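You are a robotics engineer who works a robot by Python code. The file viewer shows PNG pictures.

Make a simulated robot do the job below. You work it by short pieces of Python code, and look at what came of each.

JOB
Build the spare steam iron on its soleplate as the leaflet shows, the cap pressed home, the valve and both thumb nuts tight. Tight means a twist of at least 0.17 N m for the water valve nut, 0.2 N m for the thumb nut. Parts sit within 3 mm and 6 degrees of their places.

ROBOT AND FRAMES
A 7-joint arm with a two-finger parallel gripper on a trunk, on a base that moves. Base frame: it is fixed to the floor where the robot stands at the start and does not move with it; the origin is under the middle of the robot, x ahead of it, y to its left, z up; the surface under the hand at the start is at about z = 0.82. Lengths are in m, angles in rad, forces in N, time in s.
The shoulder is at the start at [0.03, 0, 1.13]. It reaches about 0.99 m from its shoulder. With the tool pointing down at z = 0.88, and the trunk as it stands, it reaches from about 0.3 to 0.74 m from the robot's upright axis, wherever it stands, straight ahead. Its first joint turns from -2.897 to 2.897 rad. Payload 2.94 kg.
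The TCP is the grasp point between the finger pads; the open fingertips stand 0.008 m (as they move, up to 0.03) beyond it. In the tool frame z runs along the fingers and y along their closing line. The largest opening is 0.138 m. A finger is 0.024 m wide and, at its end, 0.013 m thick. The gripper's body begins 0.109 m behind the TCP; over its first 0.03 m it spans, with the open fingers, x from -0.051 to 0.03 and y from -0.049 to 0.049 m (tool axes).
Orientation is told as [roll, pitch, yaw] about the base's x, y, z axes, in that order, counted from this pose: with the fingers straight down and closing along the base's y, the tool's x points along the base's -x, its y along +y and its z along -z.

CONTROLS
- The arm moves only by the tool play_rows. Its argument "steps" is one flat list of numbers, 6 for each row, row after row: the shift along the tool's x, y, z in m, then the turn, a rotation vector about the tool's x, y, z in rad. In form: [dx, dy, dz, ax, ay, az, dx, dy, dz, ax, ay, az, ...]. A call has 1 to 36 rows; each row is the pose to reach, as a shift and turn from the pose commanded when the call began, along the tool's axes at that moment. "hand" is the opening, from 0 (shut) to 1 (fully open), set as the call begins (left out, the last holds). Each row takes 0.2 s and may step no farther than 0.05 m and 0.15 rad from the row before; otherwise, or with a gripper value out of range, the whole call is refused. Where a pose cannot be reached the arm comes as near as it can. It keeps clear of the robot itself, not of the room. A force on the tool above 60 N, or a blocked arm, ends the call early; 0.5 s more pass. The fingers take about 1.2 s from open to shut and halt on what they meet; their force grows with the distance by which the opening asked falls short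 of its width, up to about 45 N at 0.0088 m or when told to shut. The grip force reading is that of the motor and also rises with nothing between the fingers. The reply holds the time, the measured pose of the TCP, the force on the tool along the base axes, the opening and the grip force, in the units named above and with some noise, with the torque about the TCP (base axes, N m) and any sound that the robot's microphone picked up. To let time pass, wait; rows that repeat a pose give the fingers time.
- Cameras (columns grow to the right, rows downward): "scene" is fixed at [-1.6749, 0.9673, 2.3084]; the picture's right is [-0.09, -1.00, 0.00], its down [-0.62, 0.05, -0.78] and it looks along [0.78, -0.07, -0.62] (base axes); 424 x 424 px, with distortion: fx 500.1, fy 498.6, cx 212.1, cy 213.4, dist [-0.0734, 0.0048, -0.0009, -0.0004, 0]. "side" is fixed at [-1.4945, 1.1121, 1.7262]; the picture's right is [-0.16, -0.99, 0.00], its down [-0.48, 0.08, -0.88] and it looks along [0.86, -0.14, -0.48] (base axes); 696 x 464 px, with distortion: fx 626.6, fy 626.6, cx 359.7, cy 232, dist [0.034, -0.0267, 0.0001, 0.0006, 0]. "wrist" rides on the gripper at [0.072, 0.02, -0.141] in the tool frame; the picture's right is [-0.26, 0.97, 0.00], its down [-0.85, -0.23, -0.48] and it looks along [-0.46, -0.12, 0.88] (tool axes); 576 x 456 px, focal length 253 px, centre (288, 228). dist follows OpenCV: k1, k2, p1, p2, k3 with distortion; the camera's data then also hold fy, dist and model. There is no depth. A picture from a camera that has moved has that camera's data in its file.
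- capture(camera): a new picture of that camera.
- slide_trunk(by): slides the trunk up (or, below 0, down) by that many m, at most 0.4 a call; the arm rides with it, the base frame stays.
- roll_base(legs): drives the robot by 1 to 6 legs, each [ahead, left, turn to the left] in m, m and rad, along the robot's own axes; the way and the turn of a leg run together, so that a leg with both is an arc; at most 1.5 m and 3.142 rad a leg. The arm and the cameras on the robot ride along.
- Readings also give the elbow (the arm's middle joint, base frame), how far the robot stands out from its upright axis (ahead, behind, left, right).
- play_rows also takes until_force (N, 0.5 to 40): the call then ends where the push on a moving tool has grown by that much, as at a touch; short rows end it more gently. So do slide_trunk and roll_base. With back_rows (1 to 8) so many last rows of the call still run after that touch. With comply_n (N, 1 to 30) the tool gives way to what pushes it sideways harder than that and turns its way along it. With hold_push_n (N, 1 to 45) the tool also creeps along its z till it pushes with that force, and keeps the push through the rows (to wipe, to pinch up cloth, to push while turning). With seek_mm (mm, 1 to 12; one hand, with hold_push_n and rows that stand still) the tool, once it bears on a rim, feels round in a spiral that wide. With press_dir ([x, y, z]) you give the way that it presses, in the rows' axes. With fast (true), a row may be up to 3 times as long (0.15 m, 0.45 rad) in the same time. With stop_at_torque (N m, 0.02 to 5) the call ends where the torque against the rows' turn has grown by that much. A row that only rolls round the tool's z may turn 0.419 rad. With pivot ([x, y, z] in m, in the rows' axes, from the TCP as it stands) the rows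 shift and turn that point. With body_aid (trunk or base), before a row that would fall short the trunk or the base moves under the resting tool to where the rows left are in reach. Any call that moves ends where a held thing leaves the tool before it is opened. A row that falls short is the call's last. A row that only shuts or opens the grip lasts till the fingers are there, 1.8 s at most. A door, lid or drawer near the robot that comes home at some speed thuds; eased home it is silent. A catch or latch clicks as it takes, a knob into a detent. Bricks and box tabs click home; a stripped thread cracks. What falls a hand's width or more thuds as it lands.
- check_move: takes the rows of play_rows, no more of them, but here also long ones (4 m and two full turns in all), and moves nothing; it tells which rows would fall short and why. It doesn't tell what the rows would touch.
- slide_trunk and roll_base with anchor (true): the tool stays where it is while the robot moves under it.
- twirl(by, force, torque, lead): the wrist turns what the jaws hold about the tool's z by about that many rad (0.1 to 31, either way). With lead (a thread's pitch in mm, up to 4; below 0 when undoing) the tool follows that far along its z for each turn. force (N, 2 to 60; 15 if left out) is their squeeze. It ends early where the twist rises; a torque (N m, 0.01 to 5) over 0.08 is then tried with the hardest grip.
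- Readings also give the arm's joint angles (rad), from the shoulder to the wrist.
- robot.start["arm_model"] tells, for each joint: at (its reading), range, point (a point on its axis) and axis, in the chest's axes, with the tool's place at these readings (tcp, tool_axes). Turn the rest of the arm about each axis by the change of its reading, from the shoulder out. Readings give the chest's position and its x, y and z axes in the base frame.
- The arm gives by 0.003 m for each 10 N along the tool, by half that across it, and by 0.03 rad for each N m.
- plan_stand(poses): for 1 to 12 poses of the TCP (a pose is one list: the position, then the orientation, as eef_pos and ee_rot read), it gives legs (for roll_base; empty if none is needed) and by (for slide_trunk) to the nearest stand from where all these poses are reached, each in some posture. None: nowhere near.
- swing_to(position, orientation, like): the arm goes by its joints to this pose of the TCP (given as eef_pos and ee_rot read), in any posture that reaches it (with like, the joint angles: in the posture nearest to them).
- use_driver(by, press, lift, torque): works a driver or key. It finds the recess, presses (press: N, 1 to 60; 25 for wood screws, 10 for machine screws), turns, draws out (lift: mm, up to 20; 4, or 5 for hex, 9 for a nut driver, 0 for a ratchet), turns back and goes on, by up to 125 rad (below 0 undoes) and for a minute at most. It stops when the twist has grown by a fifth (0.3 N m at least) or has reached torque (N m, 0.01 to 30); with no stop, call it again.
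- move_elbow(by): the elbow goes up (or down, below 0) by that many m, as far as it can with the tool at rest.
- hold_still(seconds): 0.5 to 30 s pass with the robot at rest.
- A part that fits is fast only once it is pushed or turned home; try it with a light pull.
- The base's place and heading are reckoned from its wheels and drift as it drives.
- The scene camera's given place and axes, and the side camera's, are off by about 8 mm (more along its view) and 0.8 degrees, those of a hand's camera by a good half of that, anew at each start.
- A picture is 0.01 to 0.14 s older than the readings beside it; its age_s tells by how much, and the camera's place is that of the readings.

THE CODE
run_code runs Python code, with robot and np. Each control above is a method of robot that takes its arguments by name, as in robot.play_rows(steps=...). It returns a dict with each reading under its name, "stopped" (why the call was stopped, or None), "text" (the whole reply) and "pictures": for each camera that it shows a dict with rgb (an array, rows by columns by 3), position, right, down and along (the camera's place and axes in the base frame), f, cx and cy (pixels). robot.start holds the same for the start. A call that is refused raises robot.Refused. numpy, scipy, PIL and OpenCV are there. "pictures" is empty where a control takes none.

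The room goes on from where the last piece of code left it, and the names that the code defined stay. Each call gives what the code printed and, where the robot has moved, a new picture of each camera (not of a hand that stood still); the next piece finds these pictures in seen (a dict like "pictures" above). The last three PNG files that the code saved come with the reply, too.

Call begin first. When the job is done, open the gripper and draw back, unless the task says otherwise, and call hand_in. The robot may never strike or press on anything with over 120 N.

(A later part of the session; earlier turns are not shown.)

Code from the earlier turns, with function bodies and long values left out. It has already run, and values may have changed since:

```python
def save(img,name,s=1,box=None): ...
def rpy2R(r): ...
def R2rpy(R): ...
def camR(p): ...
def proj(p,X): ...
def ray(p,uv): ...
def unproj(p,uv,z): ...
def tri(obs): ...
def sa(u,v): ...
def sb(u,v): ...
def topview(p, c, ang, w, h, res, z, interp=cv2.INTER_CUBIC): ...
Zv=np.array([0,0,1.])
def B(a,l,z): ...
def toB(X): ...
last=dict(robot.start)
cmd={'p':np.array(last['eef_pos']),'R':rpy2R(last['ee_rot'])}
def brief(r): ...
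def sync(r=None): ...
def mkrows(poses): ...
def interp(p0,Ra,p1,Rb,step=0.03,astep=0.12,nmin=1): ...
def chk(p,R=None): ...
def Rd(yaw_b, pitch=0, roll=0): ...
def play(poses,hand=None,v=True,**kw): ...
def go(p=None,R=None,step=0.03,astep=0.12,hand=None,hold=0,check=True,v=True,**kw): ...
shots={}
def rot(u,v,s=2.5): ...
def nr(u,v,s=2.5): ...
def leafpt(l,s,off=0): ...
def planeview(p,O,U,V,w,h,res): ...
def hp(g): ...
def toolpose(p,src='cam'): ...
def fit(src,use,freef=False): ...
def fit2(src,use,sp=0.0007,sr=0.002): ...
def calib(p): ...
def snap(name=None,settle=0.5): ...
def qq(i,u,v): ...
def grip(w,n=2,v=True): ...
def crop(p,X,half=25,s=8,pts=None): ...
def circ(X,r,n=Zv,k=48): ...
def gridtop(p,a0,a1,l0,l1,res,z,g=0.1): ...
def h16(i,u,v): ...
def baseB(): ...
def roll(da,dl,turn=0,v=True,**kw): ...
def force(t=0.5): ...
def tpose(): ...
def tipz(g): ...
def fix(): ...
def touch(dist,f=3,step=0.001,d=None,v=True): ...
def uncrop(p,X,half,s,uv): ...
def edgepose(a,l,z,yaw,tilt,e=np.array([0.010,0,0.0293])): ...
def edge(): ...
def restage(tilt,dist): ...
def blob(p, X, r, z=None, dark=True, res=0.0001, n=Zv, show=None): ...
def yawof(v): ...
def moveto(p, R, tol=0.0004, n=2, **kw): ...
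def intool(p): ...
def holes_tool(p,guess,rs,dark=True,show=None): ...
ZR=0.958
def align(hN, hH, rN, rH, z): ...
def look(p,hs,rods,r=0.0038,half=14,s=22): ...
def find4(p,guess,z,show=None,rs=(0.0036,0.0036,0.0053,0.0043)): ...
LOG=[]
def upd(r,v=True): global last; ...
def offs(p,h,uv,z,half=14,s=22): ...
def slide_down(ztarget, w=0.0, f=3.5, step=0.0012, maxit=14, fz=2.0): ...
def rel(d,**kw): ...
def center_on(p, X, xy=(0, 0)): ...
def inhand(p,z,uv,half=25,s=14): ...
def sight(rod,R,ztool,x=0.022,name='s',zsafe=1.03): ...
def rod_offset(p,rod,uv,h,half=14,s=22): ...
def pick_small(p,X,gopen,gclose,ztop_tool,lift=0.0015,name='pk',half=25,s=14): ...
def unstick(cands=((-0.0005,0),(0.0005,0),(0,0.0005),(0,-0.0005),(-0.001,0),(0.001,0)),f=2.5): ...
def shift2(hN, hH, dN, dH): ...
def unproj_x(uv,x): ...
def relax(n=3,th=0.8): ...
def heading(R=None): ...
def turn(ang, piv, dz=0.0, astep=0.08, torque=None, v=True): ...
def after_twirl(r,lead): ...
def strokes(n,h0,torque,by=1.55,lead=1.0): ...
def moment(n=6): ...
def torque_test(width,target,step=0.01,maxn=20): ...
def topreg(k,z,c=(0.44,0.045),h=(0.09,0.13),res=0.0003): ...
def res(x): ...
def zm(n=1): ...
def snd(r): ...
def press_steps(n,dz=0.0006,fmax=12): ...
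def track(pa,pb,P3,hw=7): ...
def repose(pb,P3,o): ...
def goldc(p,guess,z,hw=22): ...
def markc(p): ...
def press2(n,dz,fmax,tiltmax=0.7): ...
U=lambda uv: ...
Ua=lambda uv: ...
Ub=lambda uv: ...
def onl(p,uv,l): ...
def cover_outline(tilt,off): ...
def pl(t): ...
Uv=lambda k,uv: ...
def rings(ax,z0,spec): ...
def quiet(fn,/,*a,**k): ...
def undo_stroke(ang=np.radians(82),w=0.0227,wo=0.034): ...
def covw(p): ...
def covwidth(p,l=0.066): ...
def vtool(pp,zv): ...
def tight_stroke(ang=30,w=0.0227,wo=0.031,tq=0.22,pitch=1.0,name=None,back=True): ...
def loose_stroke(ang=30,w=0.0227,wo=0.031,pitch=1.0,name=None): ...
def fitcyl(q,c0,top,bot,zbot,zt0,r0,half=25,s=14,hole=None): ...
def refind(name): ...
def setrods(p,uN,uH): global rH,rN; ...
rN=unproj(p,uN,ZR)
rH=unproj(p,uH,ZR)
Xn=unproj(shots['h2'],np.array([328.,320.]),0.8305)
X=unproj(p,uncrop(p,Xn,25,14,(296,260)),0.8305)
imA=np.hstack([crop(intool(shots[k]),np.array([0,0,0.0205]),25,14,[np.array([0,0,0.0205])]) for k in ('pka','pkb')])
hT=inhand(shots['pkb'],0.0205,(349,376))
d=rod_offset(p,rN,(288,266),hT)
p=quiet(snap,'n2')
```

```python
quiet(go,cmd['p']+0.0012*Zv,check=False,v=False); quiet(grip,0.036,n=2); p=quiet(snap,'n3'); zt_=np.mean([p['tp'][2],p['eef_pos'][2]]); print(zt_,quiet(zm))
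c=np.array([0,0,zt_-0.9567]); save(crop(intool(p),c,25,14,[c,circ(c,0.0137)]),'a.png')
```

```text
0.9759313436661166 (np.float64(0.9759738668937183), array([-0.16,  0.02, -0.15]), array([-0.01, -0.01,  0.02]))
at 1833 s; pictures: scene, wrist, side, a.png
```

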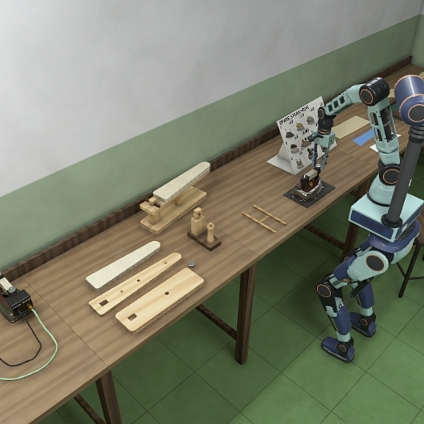

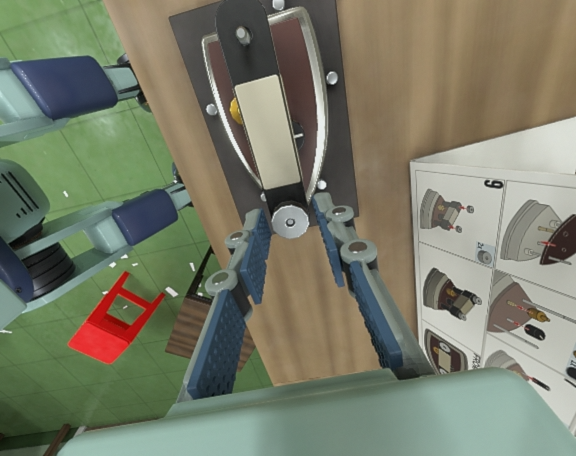

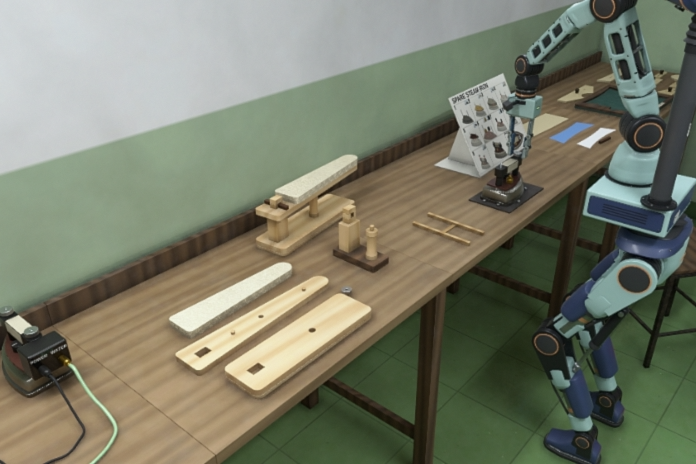

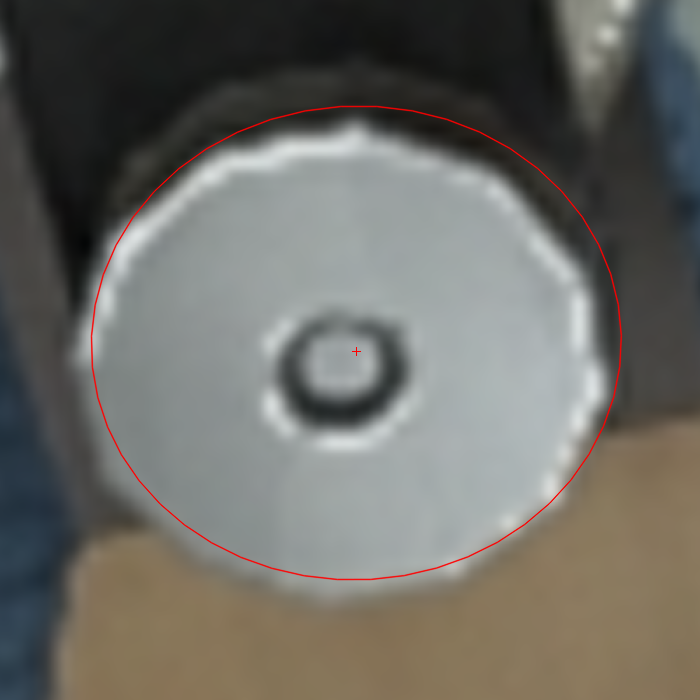

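```python
Xt=unproj(intool(p),uncrop(intool(p),c,25,14,(342,374)),c[2]); print(Xt); d=cmd['R']@np.array([Xt[0],Xt[1],0]); d[2]=0.0025; quiet(rel,d)
print(quiet(zm))
def tw(by,torque=0.24,lead=1.0):
    r=robot.twirl(by=by,force=15,torque=torque,lead=lead); quiet(upd,r,False); quiet(after_twirl,r,lead)
    print('rolled',r.get('fingers rolled'),'strokes',r.get('strokes'),'z',r['eef_pos'][2],'head %.0f'%heading(),'F',r['wrist_force'],'gap',r['finger_gap'],r['joint angles'],r['stopped'],[x for x in snd(r) if 'stops so far' not in x])
    return r
r=tw(15.7); p=quiet(snap,'n4'); zt_=np.mean([p['tp'][2],p['eef_pos'][2]]); c=np.array([0,0,zt_-0.956]); save(crop(intool(p),c,25,14,[c,circ(c,0.0137)]),'a.png')
```

```text
[-0.0011 -0.001   0.0192]
(np.float64(0.9793354028250515), array([-0.15,  0.07,  0.06]), array([ 0.03, -0.02,  0.01]))
rolled 15.708 strokes 7 z 0.9763 head -91 F [0.0, -0.1, 0.4] gap 0.0405 [-0.508, 0.316, -0.738, 2.135, 0.288, 0.803, 1.175] None []
at 1888 s; pictures: scene, wrist, side, a.png
```

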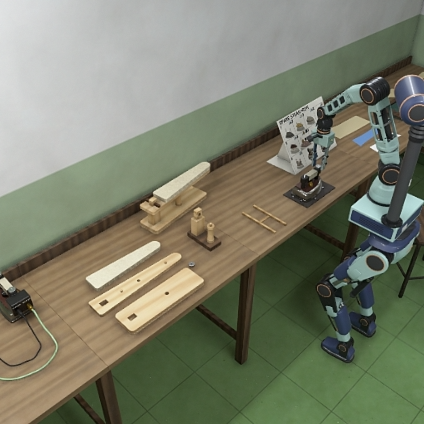

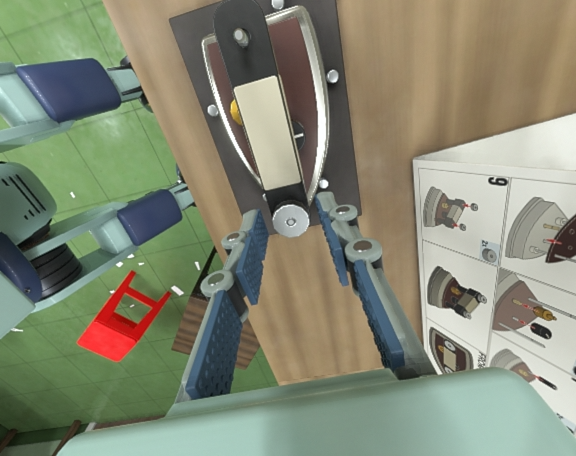

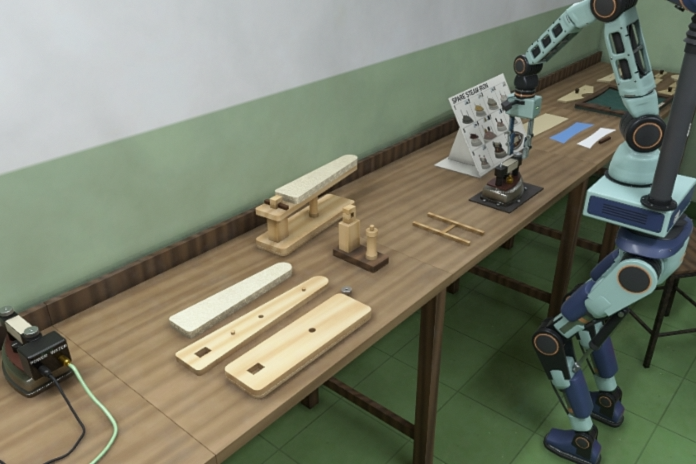

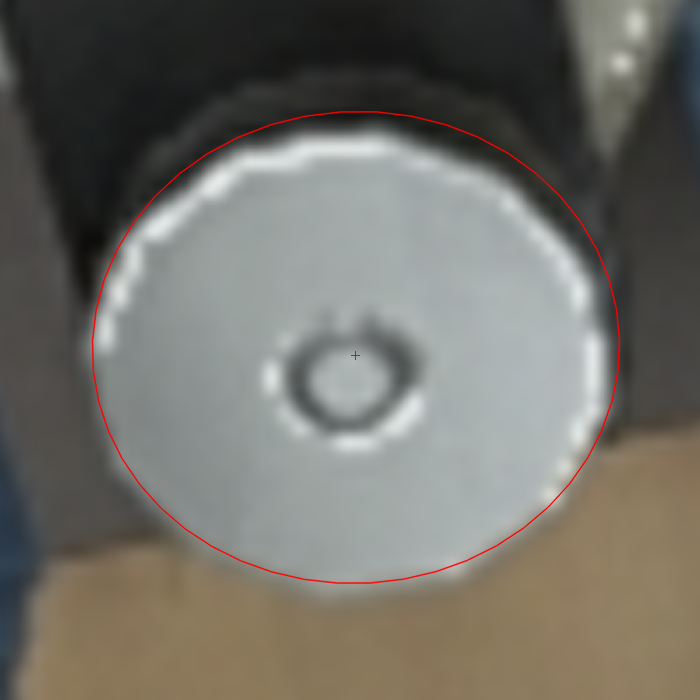

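```python
quiet(rel,cmd['R']@np.array([-0.0008,-0.0005,0]))
r=tw(12.0,torque=0.26); print(r['text']); p=quiet(snap,'n5'); zt_=np.mean([p['tp'][2],p['eef_pos'][2]]); c=np.array([0,0,zt_-0.954]); save(crop(intool(p),c,25,14,[c,circ(c,0.0137)]),'a.png')
```

```text
rolled 10.577 strokes 6 z 0.9728 head -165 F [0.2, 0.0, -0.4] gap 0.0403 [-0.728, 0.426, -1.026, 2.135, 0.489, 0.855, 2.278] the twist at the wrist rose to the torque asked for ['stopped: the twist at the wrist rose to the torque asked for']
time: 1935.7
eef_pos: [0.3415, 0.2569, 0.9728]
ee_rot: [-0.01, -0.014, -2.177]
wrist_force: [0.2, 0.0, -0.4]
mean force: [-0.15, 0.14, 0.01]
moment: [-0.01, -0.05, 0.0]
finger_gap: 0.0403
grip_force: 0.0
joint angles: [-0.728, 0.426, -1.026, 2.135, 0.489, 0.855, 2.278]
elbow: [0.0666, 0.2146, 1.4595]
trunk travel left (down, up): [-0.357, 0.096]
robot x, y, heading: [-0.0126, 0.0375, 0.697]
stands out: [0.51, 0.283, 0.286, 0.283]
chest position: [-0.0068, 0.036, 1.1373]
chest axes: [[0.7666, 0.6421, 0.0], [-0.6421, 0.7666, 0.0], [0.0, 0.0, 1.0]]
stops so far: 2
fingers rolled: 10.577
strokes: 6
stopped: the twist at the wrist rose to the torque asked for
at 1937 s; pictures: scene, wrist, side, a.png
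```

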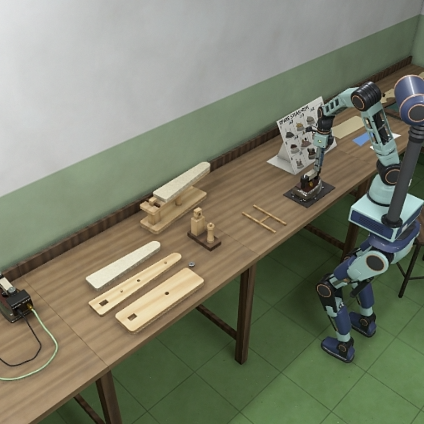

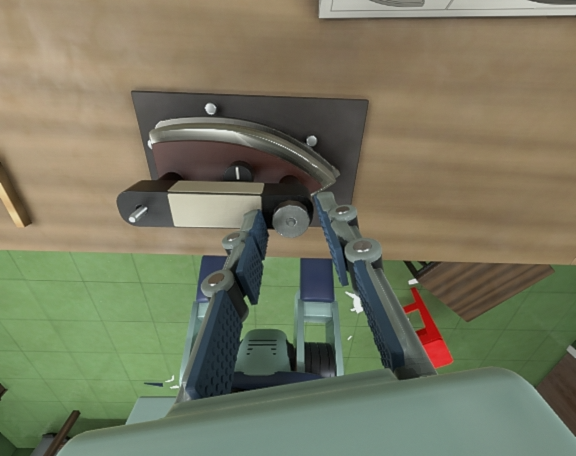

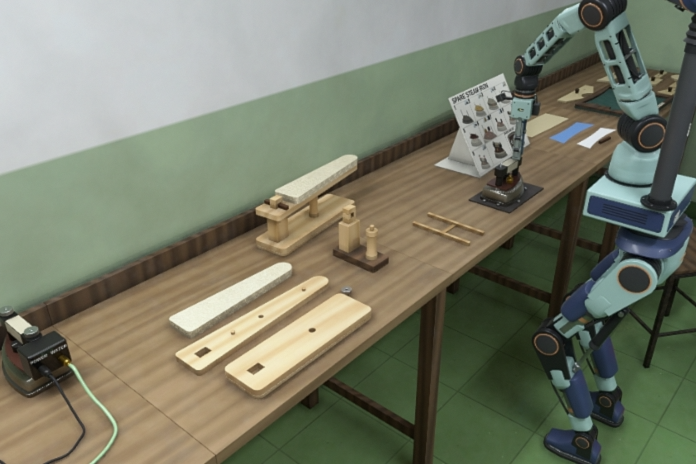

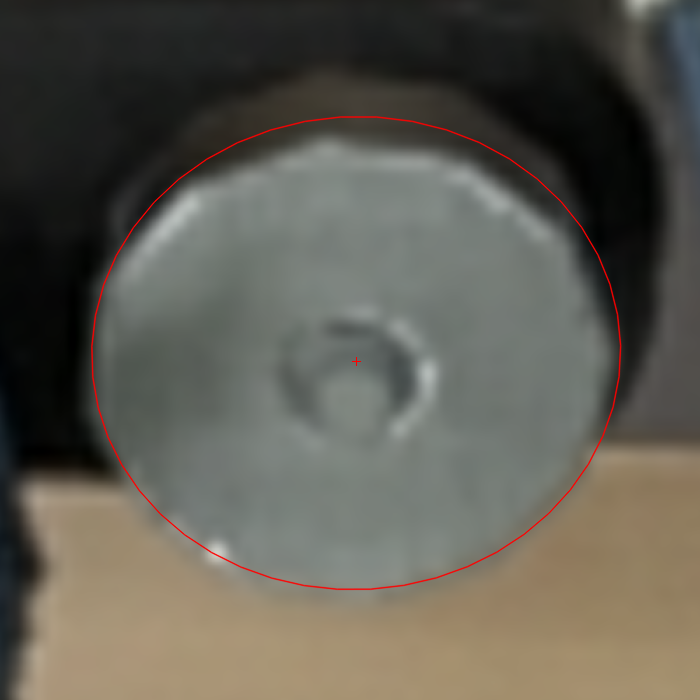

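```python
quiet(rel,0.0015*Zv); quiet(turn,-np.radians(60),(0,0),astep=0.15)
def ttest(width,target,step=0.012,maxn=25):
    M0,F0=quiet(moment,6); quiet(grip,width-0.012,n=3); quiet(relax,3,1.2); h0=heading(tpose()[1]); print('gripped',last['finger_gap'],last['grip_force'],'z',last['eef_pos'][2],M0.round(3))
    tot=0; m=0
    for k in range(maxn):
        r=quiet(turn,step,(0,0)); s=[x for x in snd(r) if 'stops so far' not in x]; tot+=step; Mk,Fk=quiet(moment,4); m=Mk[2]-M0[2]
        print('  %.1f deg  Mz %.3f'%(np.degrees(tot),m),'F',Fk.round(1),'gap',last['finger_gap'],s)
        if m>=target or s: break
    Mk,Fk=quiet(moment,6); print('held',(Mk[2]-M0[2]).round(3)); return m
m=ttest(0.0268,0.29)
```

```text
gripped 0.025 43.0 z 0.9755 [ 0.007 -0.005 -0.01 ]
  0.7 deg  Mz 0.062 F [-0.5 -2.5  0.1] gap 0.025 []
  1.4 deg  Mz 0.107 F [-0.3 -2.8 -0.1] gap 0.0248 []
  2.1 deg  Mz 0.095 F [ 0.  -3.4  0.2] gap 0.0248 []
  2.8 deg  Mz 0.090 F [ 0.2 -3.5  0.4] gap 0.0248 []
  3.4 deg  Mz 0.120 F [ 2.2 -2.   0.1] gap 0.0248 []
  4.1 deg  Mz 0.120 F [ 0.3 -3.4  0.2] gap 0.0248 []
  4.8 deg  Mz 0.115 F [ 0.3 -3.2 -0.1] gap 0.0248 []
  5.5 deg  Mz 0.098 F [ 0.2 -3.3  0.2] gap 0.0248 []
  6.2 deg  Mz 0.098 F [-0.5 -0.6 -3.3] gap 0.0248 []
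  6.9 deg  Mz 0.100 F [-1.2 -2.7 -0.3] gap 0.0248 []
  7.6 deg  Mz 0.105 F [-0.7 -0.7 -3.3] gap 0.0248 []
  8.3 deg  Mz 0.095 F [-2.9 -2.3 -2.7] gap 0.0248 []
  8.9 deg  Mz 0.117 F [-1.1 -2.4 -0.5] gap 0.0248 []
  9.6 deg  Mz 0.102 F [-1.2 -2.6  0.2] gap 0.0248 []
  10.3 deg  Mz 0.105 F [-2.4 -0.4  0.1] gap 0.0248 []
  11.0 deg  Mz 0.110 F [-2.6 -0.2 -0.1] gap 0.0248 []
  11.7 deg  Mz 0.128 F [-2.7 -0.2 -2.8] gap 0.0248 []
  12.4 deg  Mz 0.095 F [-2.7 -0.4 -2.6] gap 0.0248 []
  13.1 deg  Mz 0.117 F [-2.9 -0.4  0. ] gap 0.0248 []
  13.8 deg  Mz 0.117 F [-2.7 -2.6  0.1] gap 0.0248 []
  14.4 deg  Mz 0.130 F [-2.9 -2.5 -0. ] gap 0.0248 []
  15.1 deg  Mz 0.120 F [-0.6 -1.1  0.1] gap 0.0248 []
  15.8 deg  Mz 0.115 F [-0.4 -0.8  0.1] gap 0.0248 []
  16.5 deg  Mz 0.115 F [-0.4 -0.4 -0. ] gap 0.0248 []
  17.2 deg  Mz 0.113 F [-2.4 -0.1 -0.1] gap 0.0248 []
held 0.102
at 2010 s; pictures: scene, wrist, side
```

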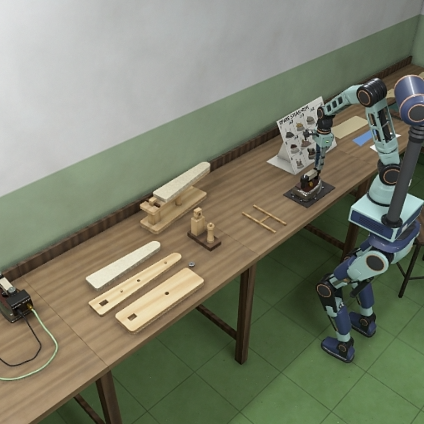

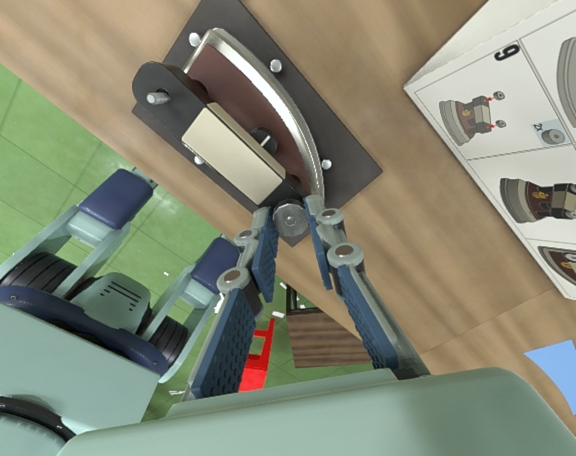

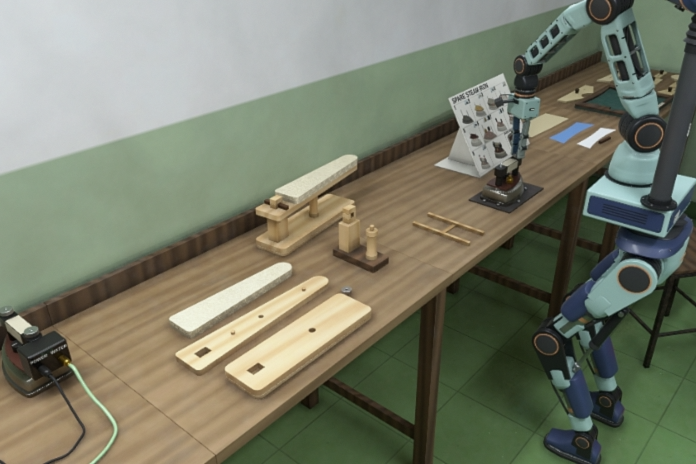

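```python
M0=np.array([0.007,-0.005,-0.005]); pa_=quiet(snap,'n6')
def creep(n,deg,target):
    for k in range(n):
        r=quiet(turn,np.radians(deg),(0,0),astep=0.02,dz=0.001*deg/360); s=[x for x in snd(r) if 'stops so far' not in x]; Mk,Fk=quiet(moment,4); m=Mk[2]-M0[2]
        print('  head %.1f  Mz %.3f'%(heading(),m),'F',Fk.round(1),'gap',last['finger_gap'],s)
        if m>=target or s: break
    return m
m=creep(10,4,0.28); pb_=quiet(snap,'n7')
save(np.hstack([crop(intool(pp),np.array([0,0,0.021]),25,14) for pp in(pa_,pb_)]),'a.png')
```

```text
head -126.1  Mz 0.100 F [-0.8 -2.5 -0.3] gap 0.0248 []
  head -130.1  Mz 0.098 F [-1.1 -2.5 -0.1] gap 0.0251 []
  head -134.1  Mz 0.672 F [-0.3 -2.6 -2.9] gap 0.0257 []
at 2020 s; pictures: scene, wrist, side, a.png
```

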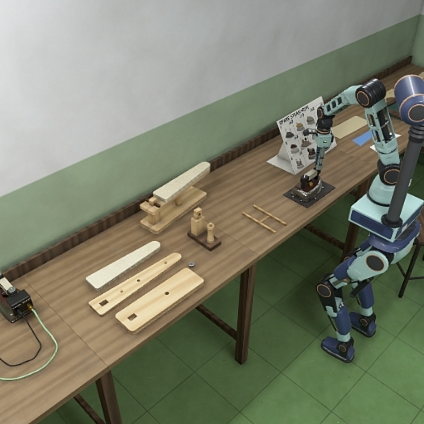

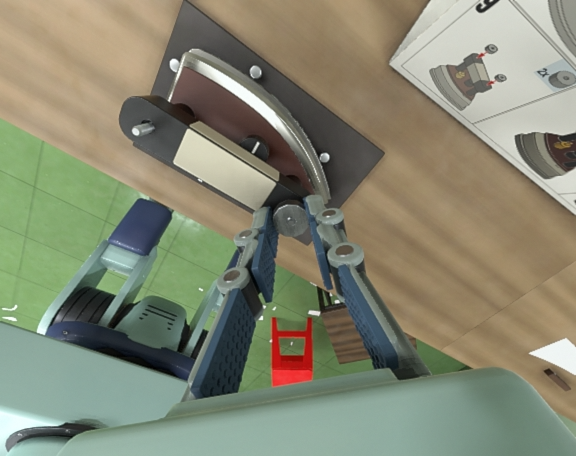

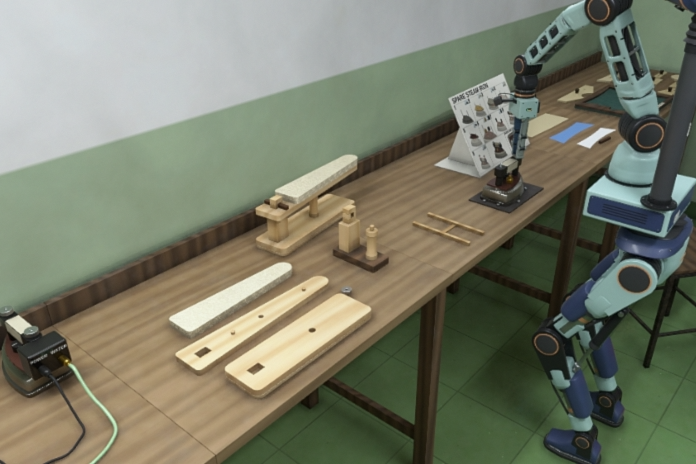

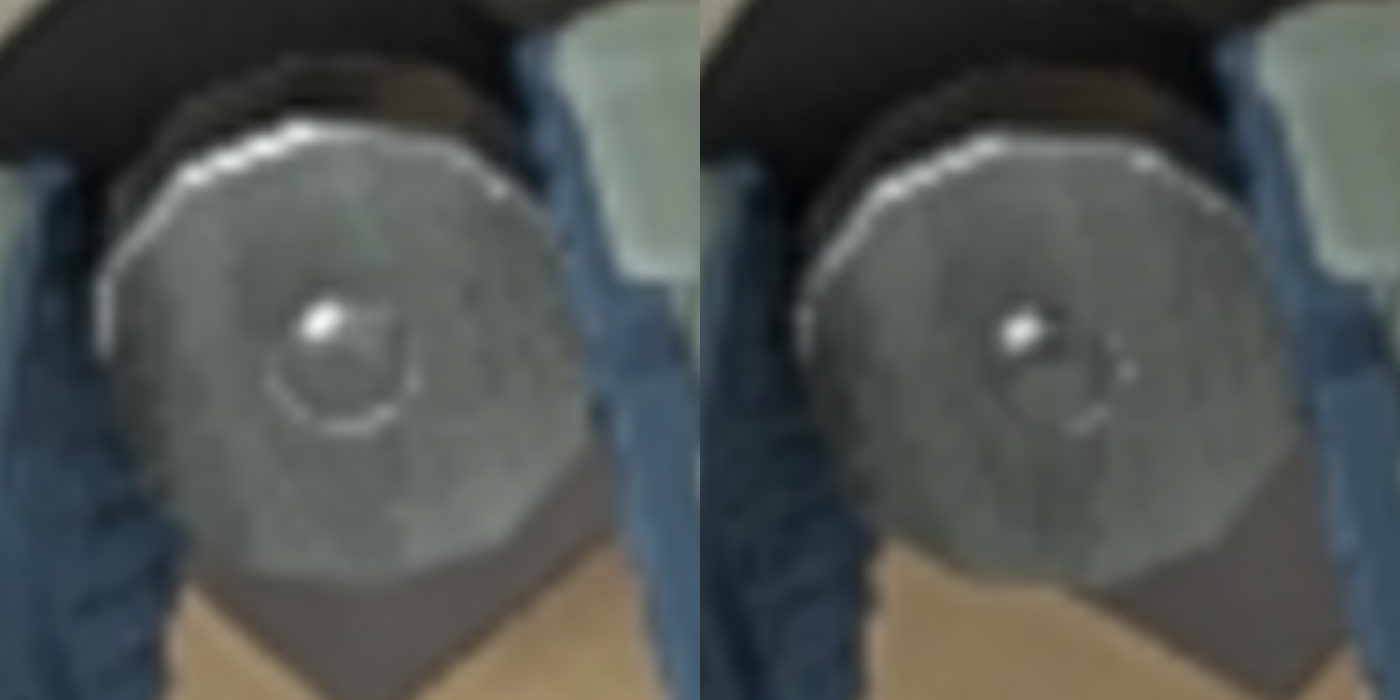

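```python
print([(pl(t)['time'],l) for t in LOG[-400:] for l in t.split('\n') if 'heard' in l])
quiet(grip,0.038,n=2); print(quiet(zm)); quiet(rel,0.025*Zv,step=0.006); quiet(force); fix(); quiet(go,np.array([*cmd['p'][:2],1.06]),step=0.015,v=False)
r=quiet(go,B(0.42,0.03,1.06),Rd(0),v=False); p=quiet(snap,'after_nut1'); print(r['stopped'],r['joint angles'])
save(crop(p,B(0.43,0.03,0.9),80,6),'b.png')
r=roll(-0.04,0.0); r=roll(0.0,0.72); quiet(force); fix()
r=quiet(go,B(0.45,0.81,1.05),Rd(0),v=False); print(r['stopped'],r['joint angles'])
p=quiet(snap,'m0'); save(gridtop(p,0.36,0.58,0.66,0.94,0.0005,0.832,0.05),'a.png')
```

```text
[]
(np.float64(0.9755829446961561), array([-0.44, -0.04, -0.03]), array([ 0.01,  0.  , -0.02]))
None [-0.59, 0.084, -0.627, 2.075, 0.058, 0.995, -0.07]
   ! 2030.7 stops so far: 2
dt 1.10 (array([-0.0224,  0.034 ]), np.float64(-0.12213745889470516)) cmd err [-0.0011  0.0015 -0.0018]
t=2030.7 B [0.3795 0.0301 1.061 ] rpy [ 0.    -0.005  0.698] F [0.2, 1.1, -0.3] M [0.0, 0.01, 0.0] gap 0.0373 gf 0.1 stop: None
   > stops so far: 2
   ! 2037.3 stops so far: 2
dt 6.60 (array([-0.0177,  0.7508]), np.float64(-0.408616356460117)) cmd err [-0.0015  0.0012 -0.0016]
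t=2037.3 B [0.3847 0.7444 1.0616] rpy [ 0.    -0.004  0.69 ] F [0.1, 0.4, 0.7] M [-0.03, 0.0, -0.01] gap 0.0374 gf 0.7 stop: None
   > stops so far: 2
None [-0.611, 0.297, -0.546, 1.854, 0.173, 1.04, -0.014]
at 2040 s; pictures: scene, wrist, side, b.png, a.png
```

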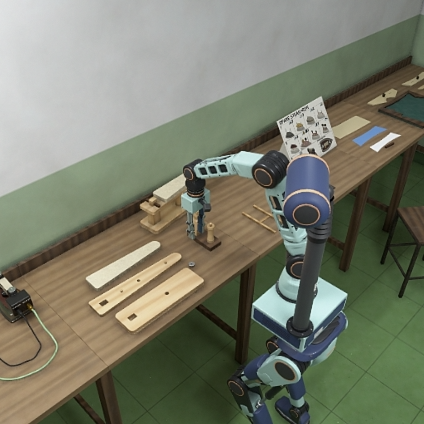

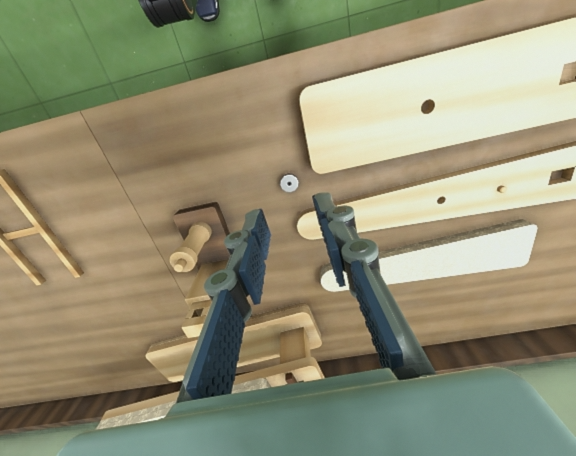

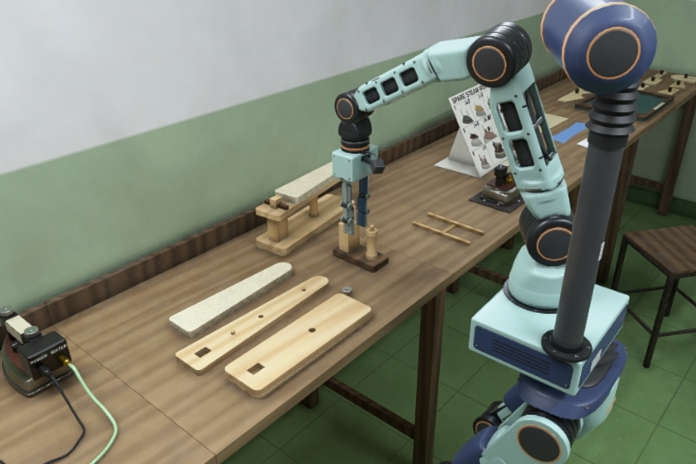

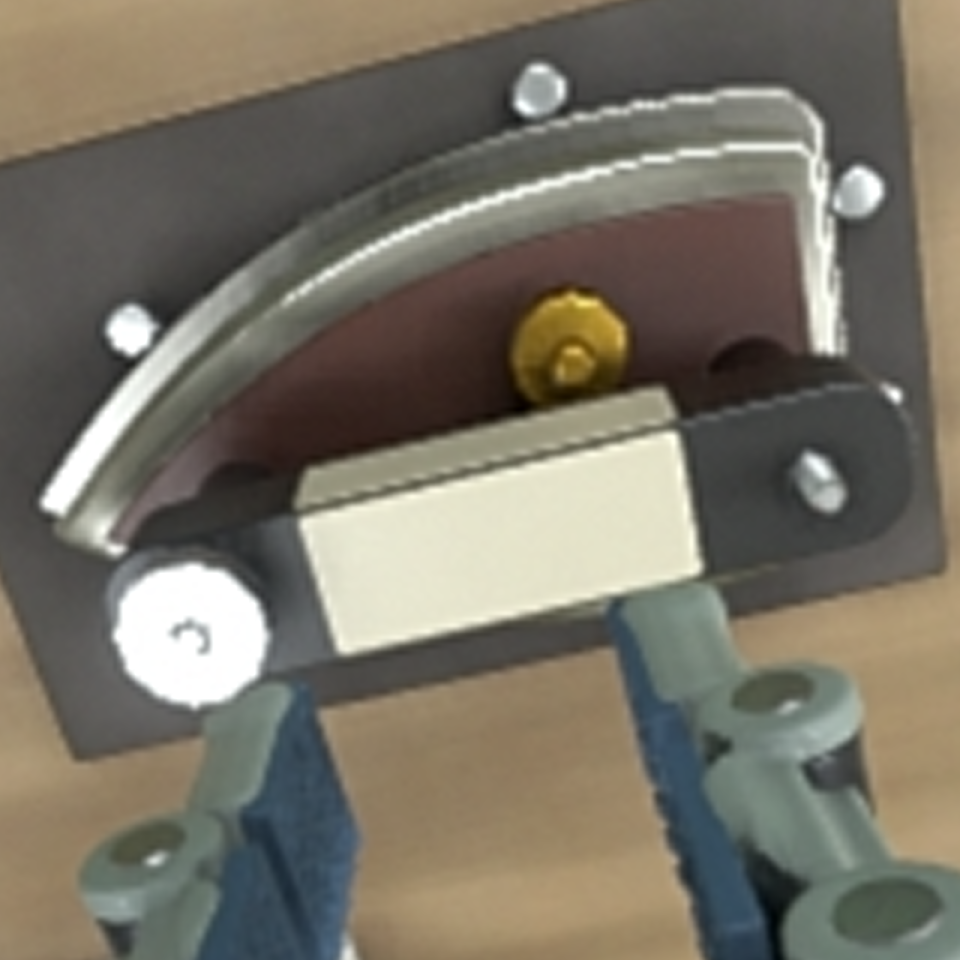

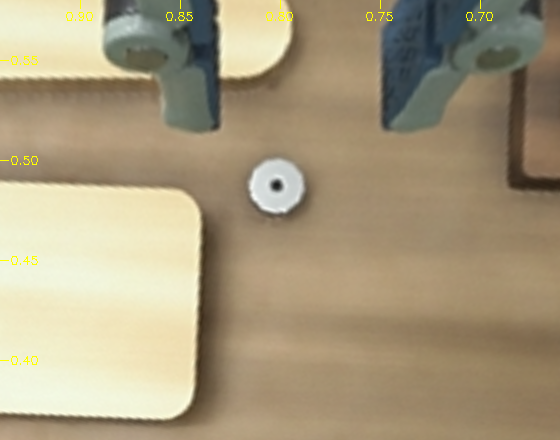

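```python
Xn=B(0.4875,0.802,0.8315)
r=quiet(go,np.array([Xn[0],Xn[1],1.04]),Rd(-90),v=False); print(r['stopped'],r['joint angles'])
r=quiet(go,np.array([Xn[0],Xn[1],0.885]),Rd(-90),step=0.015,v=False,until_force=6); print(r['stopped']); p=quiet(snap,'m1')
save(crop(p,Xn,25,14,[Xn]),'a.png')
```

```text
None [-0.754, 0.48, -0.833, 1.749, 0.398, 1.091, 1.354]
None
at 2050 s; pictures: scene, wrist, side, a.png
```

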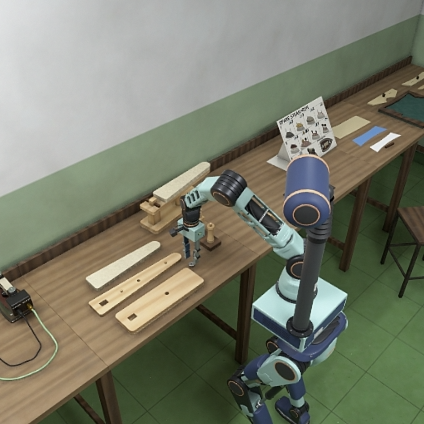

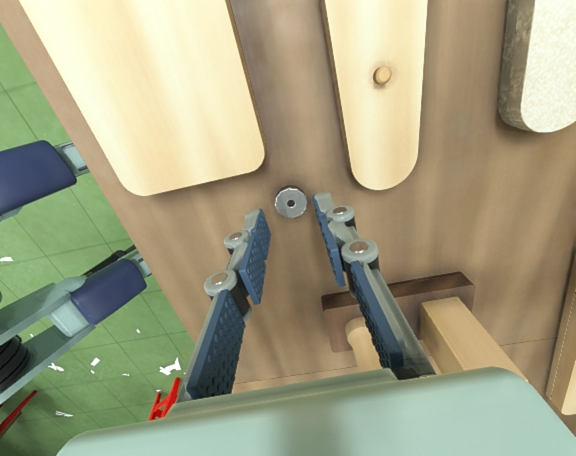

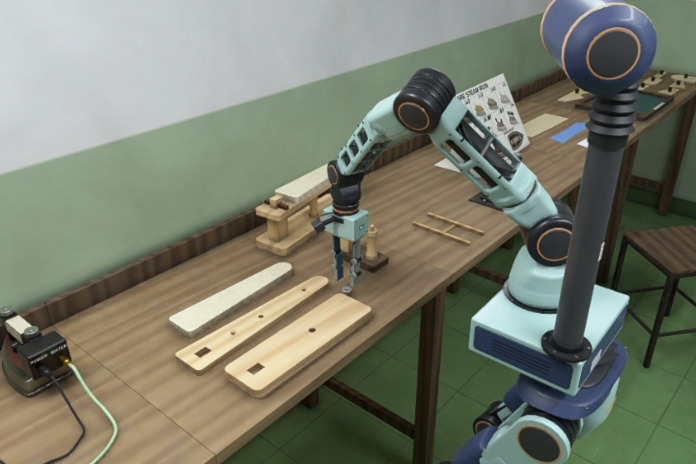

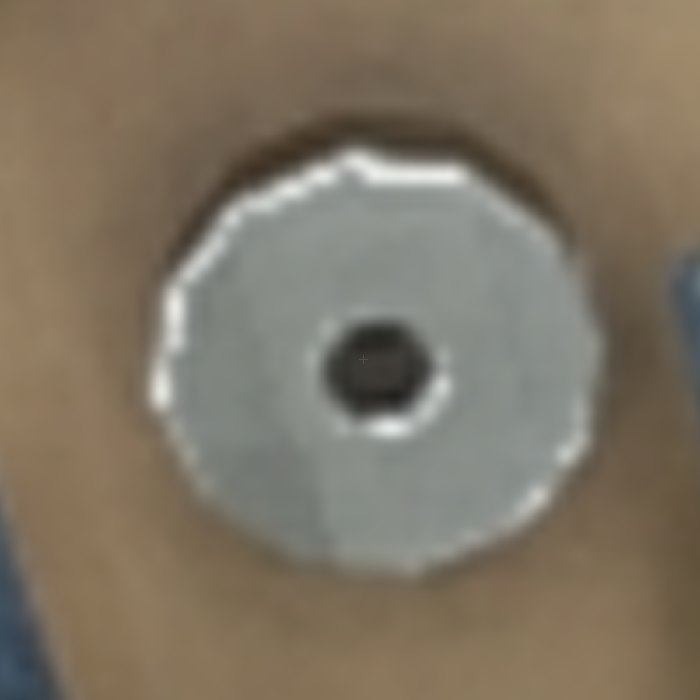

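```python
X=unproj(p,uncrop(p,Xn,25,14,(379,371)),0.8315)
quiet(pick_small,p,X,0.037,0.014,0.020,lift=0.0015); print(last['finger_gap'],last['grip_force'],shots['pka']['tp'][2]-0.82,shots['pka']['eef_pos'][2]-0.82)
imA=np.hstack([crop(intool(shots[k]),np.array([0,0,0.020]),25,14,[np.array([0,0,0.020])]) for k in ('pka','pkb')]); save(imA,'b.png')
assert 0.024<last['finger_gap']<0.029
quiet(go,np.array([*cmd['p'][:2],1.07]),step=0.025,v=False)
r=quiet(go,B(0.42,0.75,1.07),Rd(-90),v=False); print(r['stopped'],r['joint angles'])
r=roll(0.0,-0.68); b=baseB(); r=roll(0.0-b[0][0],0.07-b[0][1],-b[1]); quiet(force); fix()
r=quiet(go,B(0.43,0.03,1.05),Rd(-90),step=0.02,v=False); p=quiet(snap,'m2'); save(np.hstack([crop(p,X,30,8,[X]) for X in (rN,rH)]),'a.png')
```

```text
0.0266 44.4 0.031265813397642006 0.031100000000000017
None [-0.838, 0.229, -0.942, 1.948, 0.215, 1.066, 1.365]
   ! 2067.5 stops so far: 2
dt 6.20 (array([-0.0213,  0.0752]), np.float64(-1.7837150647740876)) cmd err [-0.0004  0.0011 -0.0006]
t=2067.5 B [0.4158 0.0636 1.071 ] rpy [ 0.002  0.004 -0.895] F [0.0, 0.8, -0.2] M [0.0, 0.02, -0.03] gap 0.0266 gf 44.8 stop: None
   > stops so far: 2
   ! 2068.4 stops so far: 2
dt 0.90 (array([-0.0001,  0.0681]), np.float64(-0.12213745889470516)) cmd err [ 0.0003 -0.0015 -0.0017]
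t=2068.4 B [0.4383 0.0729 1.0705] rpy [ 0.002  0.001 -0.861] F [1.0, -0.5, 0.1] M [-0.02, 0.01, 0.02] gap 0.0266 gf 45.1 stop: None
   > stops so far: 2
at 2070 s; pictures: scene, wrist, side, b.png, a.png
```

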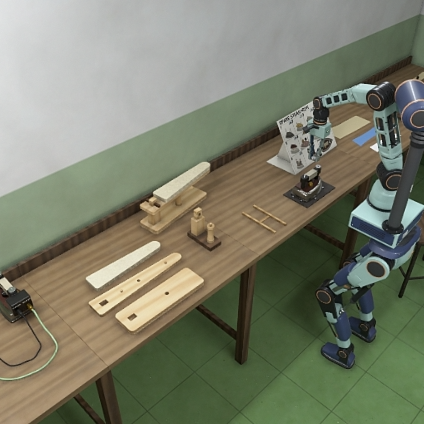

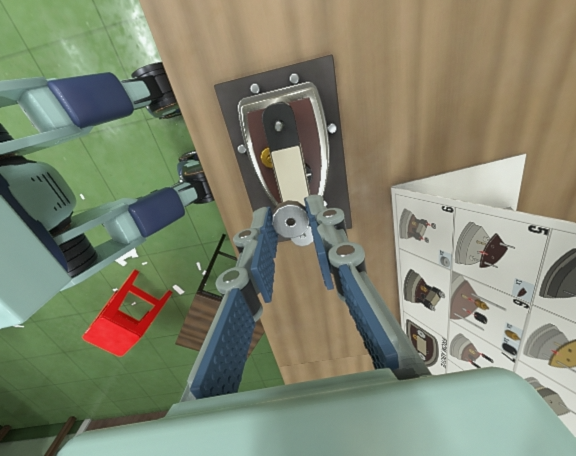

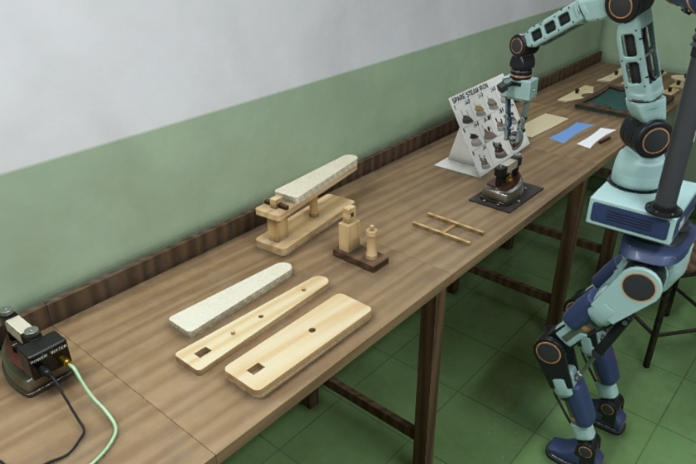

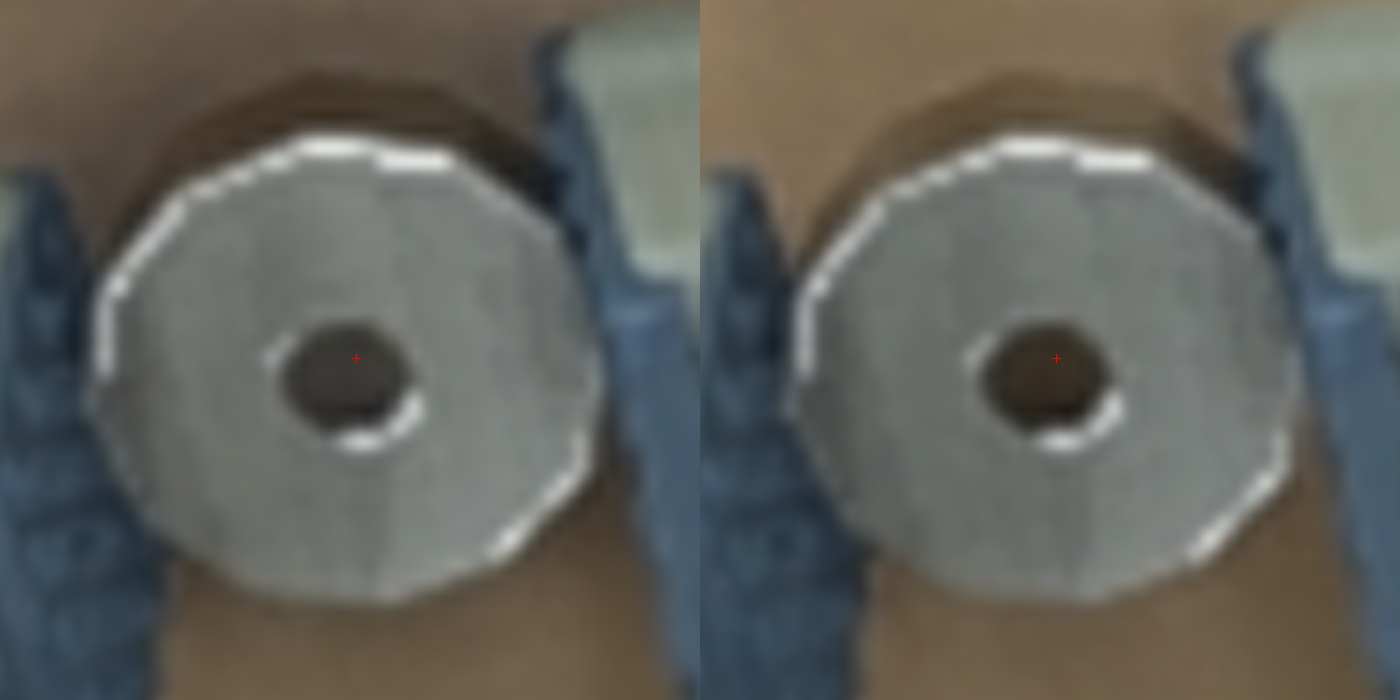

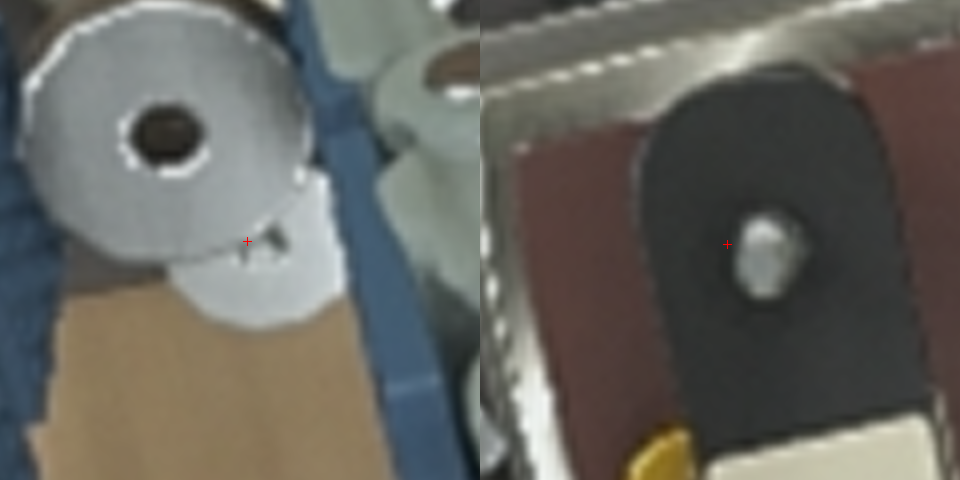

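```python
a=unproj(p,uncrop(p,rN,30,8,(262,252)),ZR); b=unproj(p,uncrop(p,rH,30,8,(762-480,274)),ZR); print(toB(a),toB(b),np.linalg.norm(a-b)); rN,rH=a,b
hT=inhand(shots['pkb'],0.020,(347,379)); print(hT,cmd['p'][2]-p['tp'][2])
p=quiet(sight,rH,Rd(-90),0.031+0.005,x=0.021,name='m3')
```

```text
[ 0.4282 -0.0263  0.958 ] [0.4329 0.0844 0.958 ] 0.11081305083059627
[-0.0011 -0.0007  0.02  ] 0.0032477891032867134
at 2073 s; pictures: scene, wrist, side, a.png
```

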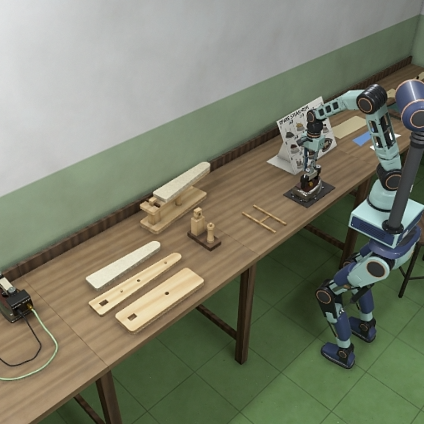

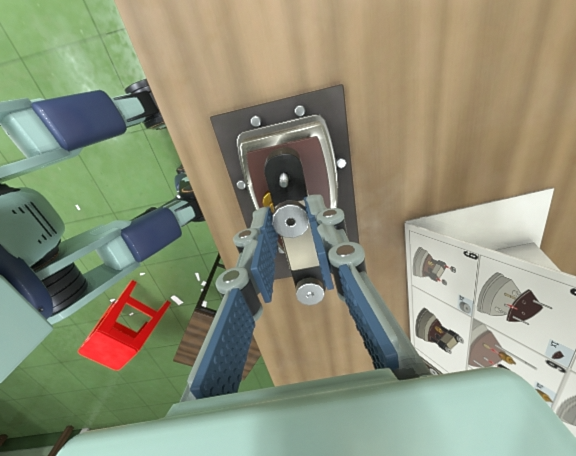

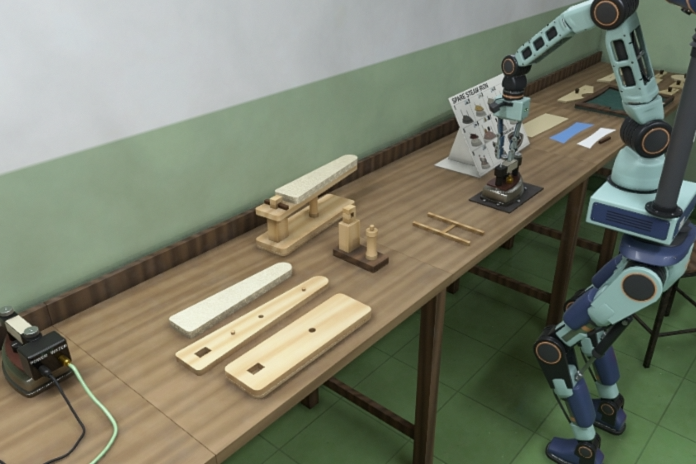

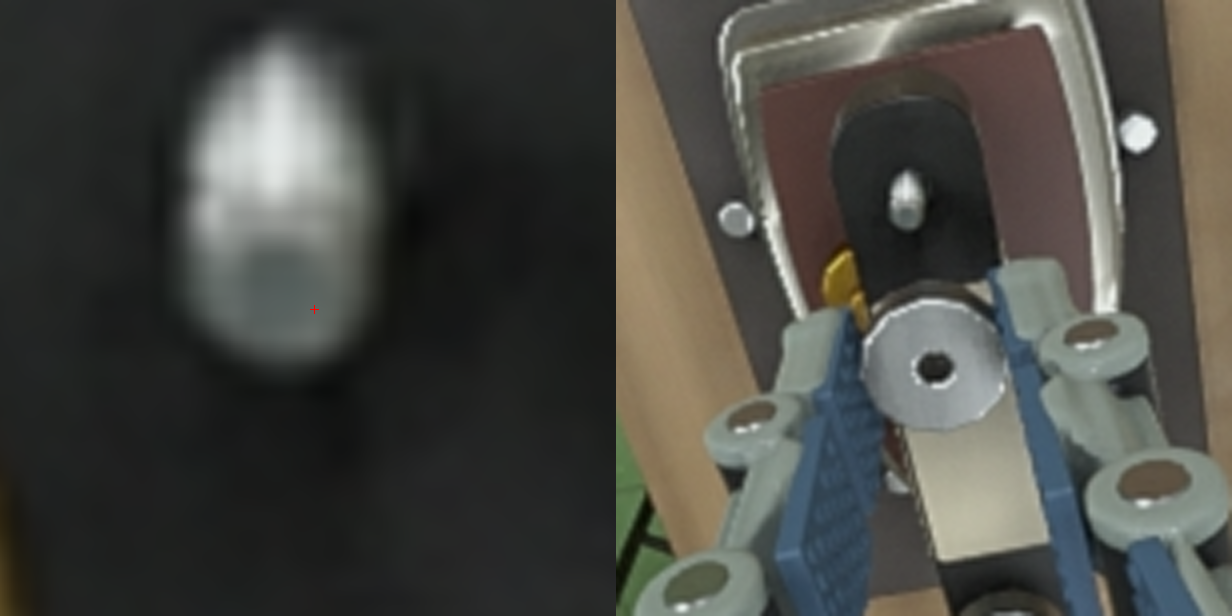

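```python
d=rod_offset(p,rH,(280,296),hT); quiet(rel,d,step=0.006)
for k in range(3):
    r=touch(0.018,f=2.5,step=0.0006); z,F,M=quiet(zm,2); print(z,toB(F))
    if z<0.979 or z>0.986: break
```

```text
rod in tool [0.023  0.0005 0.0348] world [0.4319 0.0852 0.958 ]
   ! 2076.9 stops so far: 2
TOUCH stopped in row 11: the force on the tool at [0.4335 0.0851 0.9891] F [0.0, 0.5, 1.3] M [-0.03, 0.02, 0.02] gap 0.0266 []
0.9888800623698377 [ 0.106  -0.0759  0.275 ]
at 2078 s; pictures: scene, wrist, side
```

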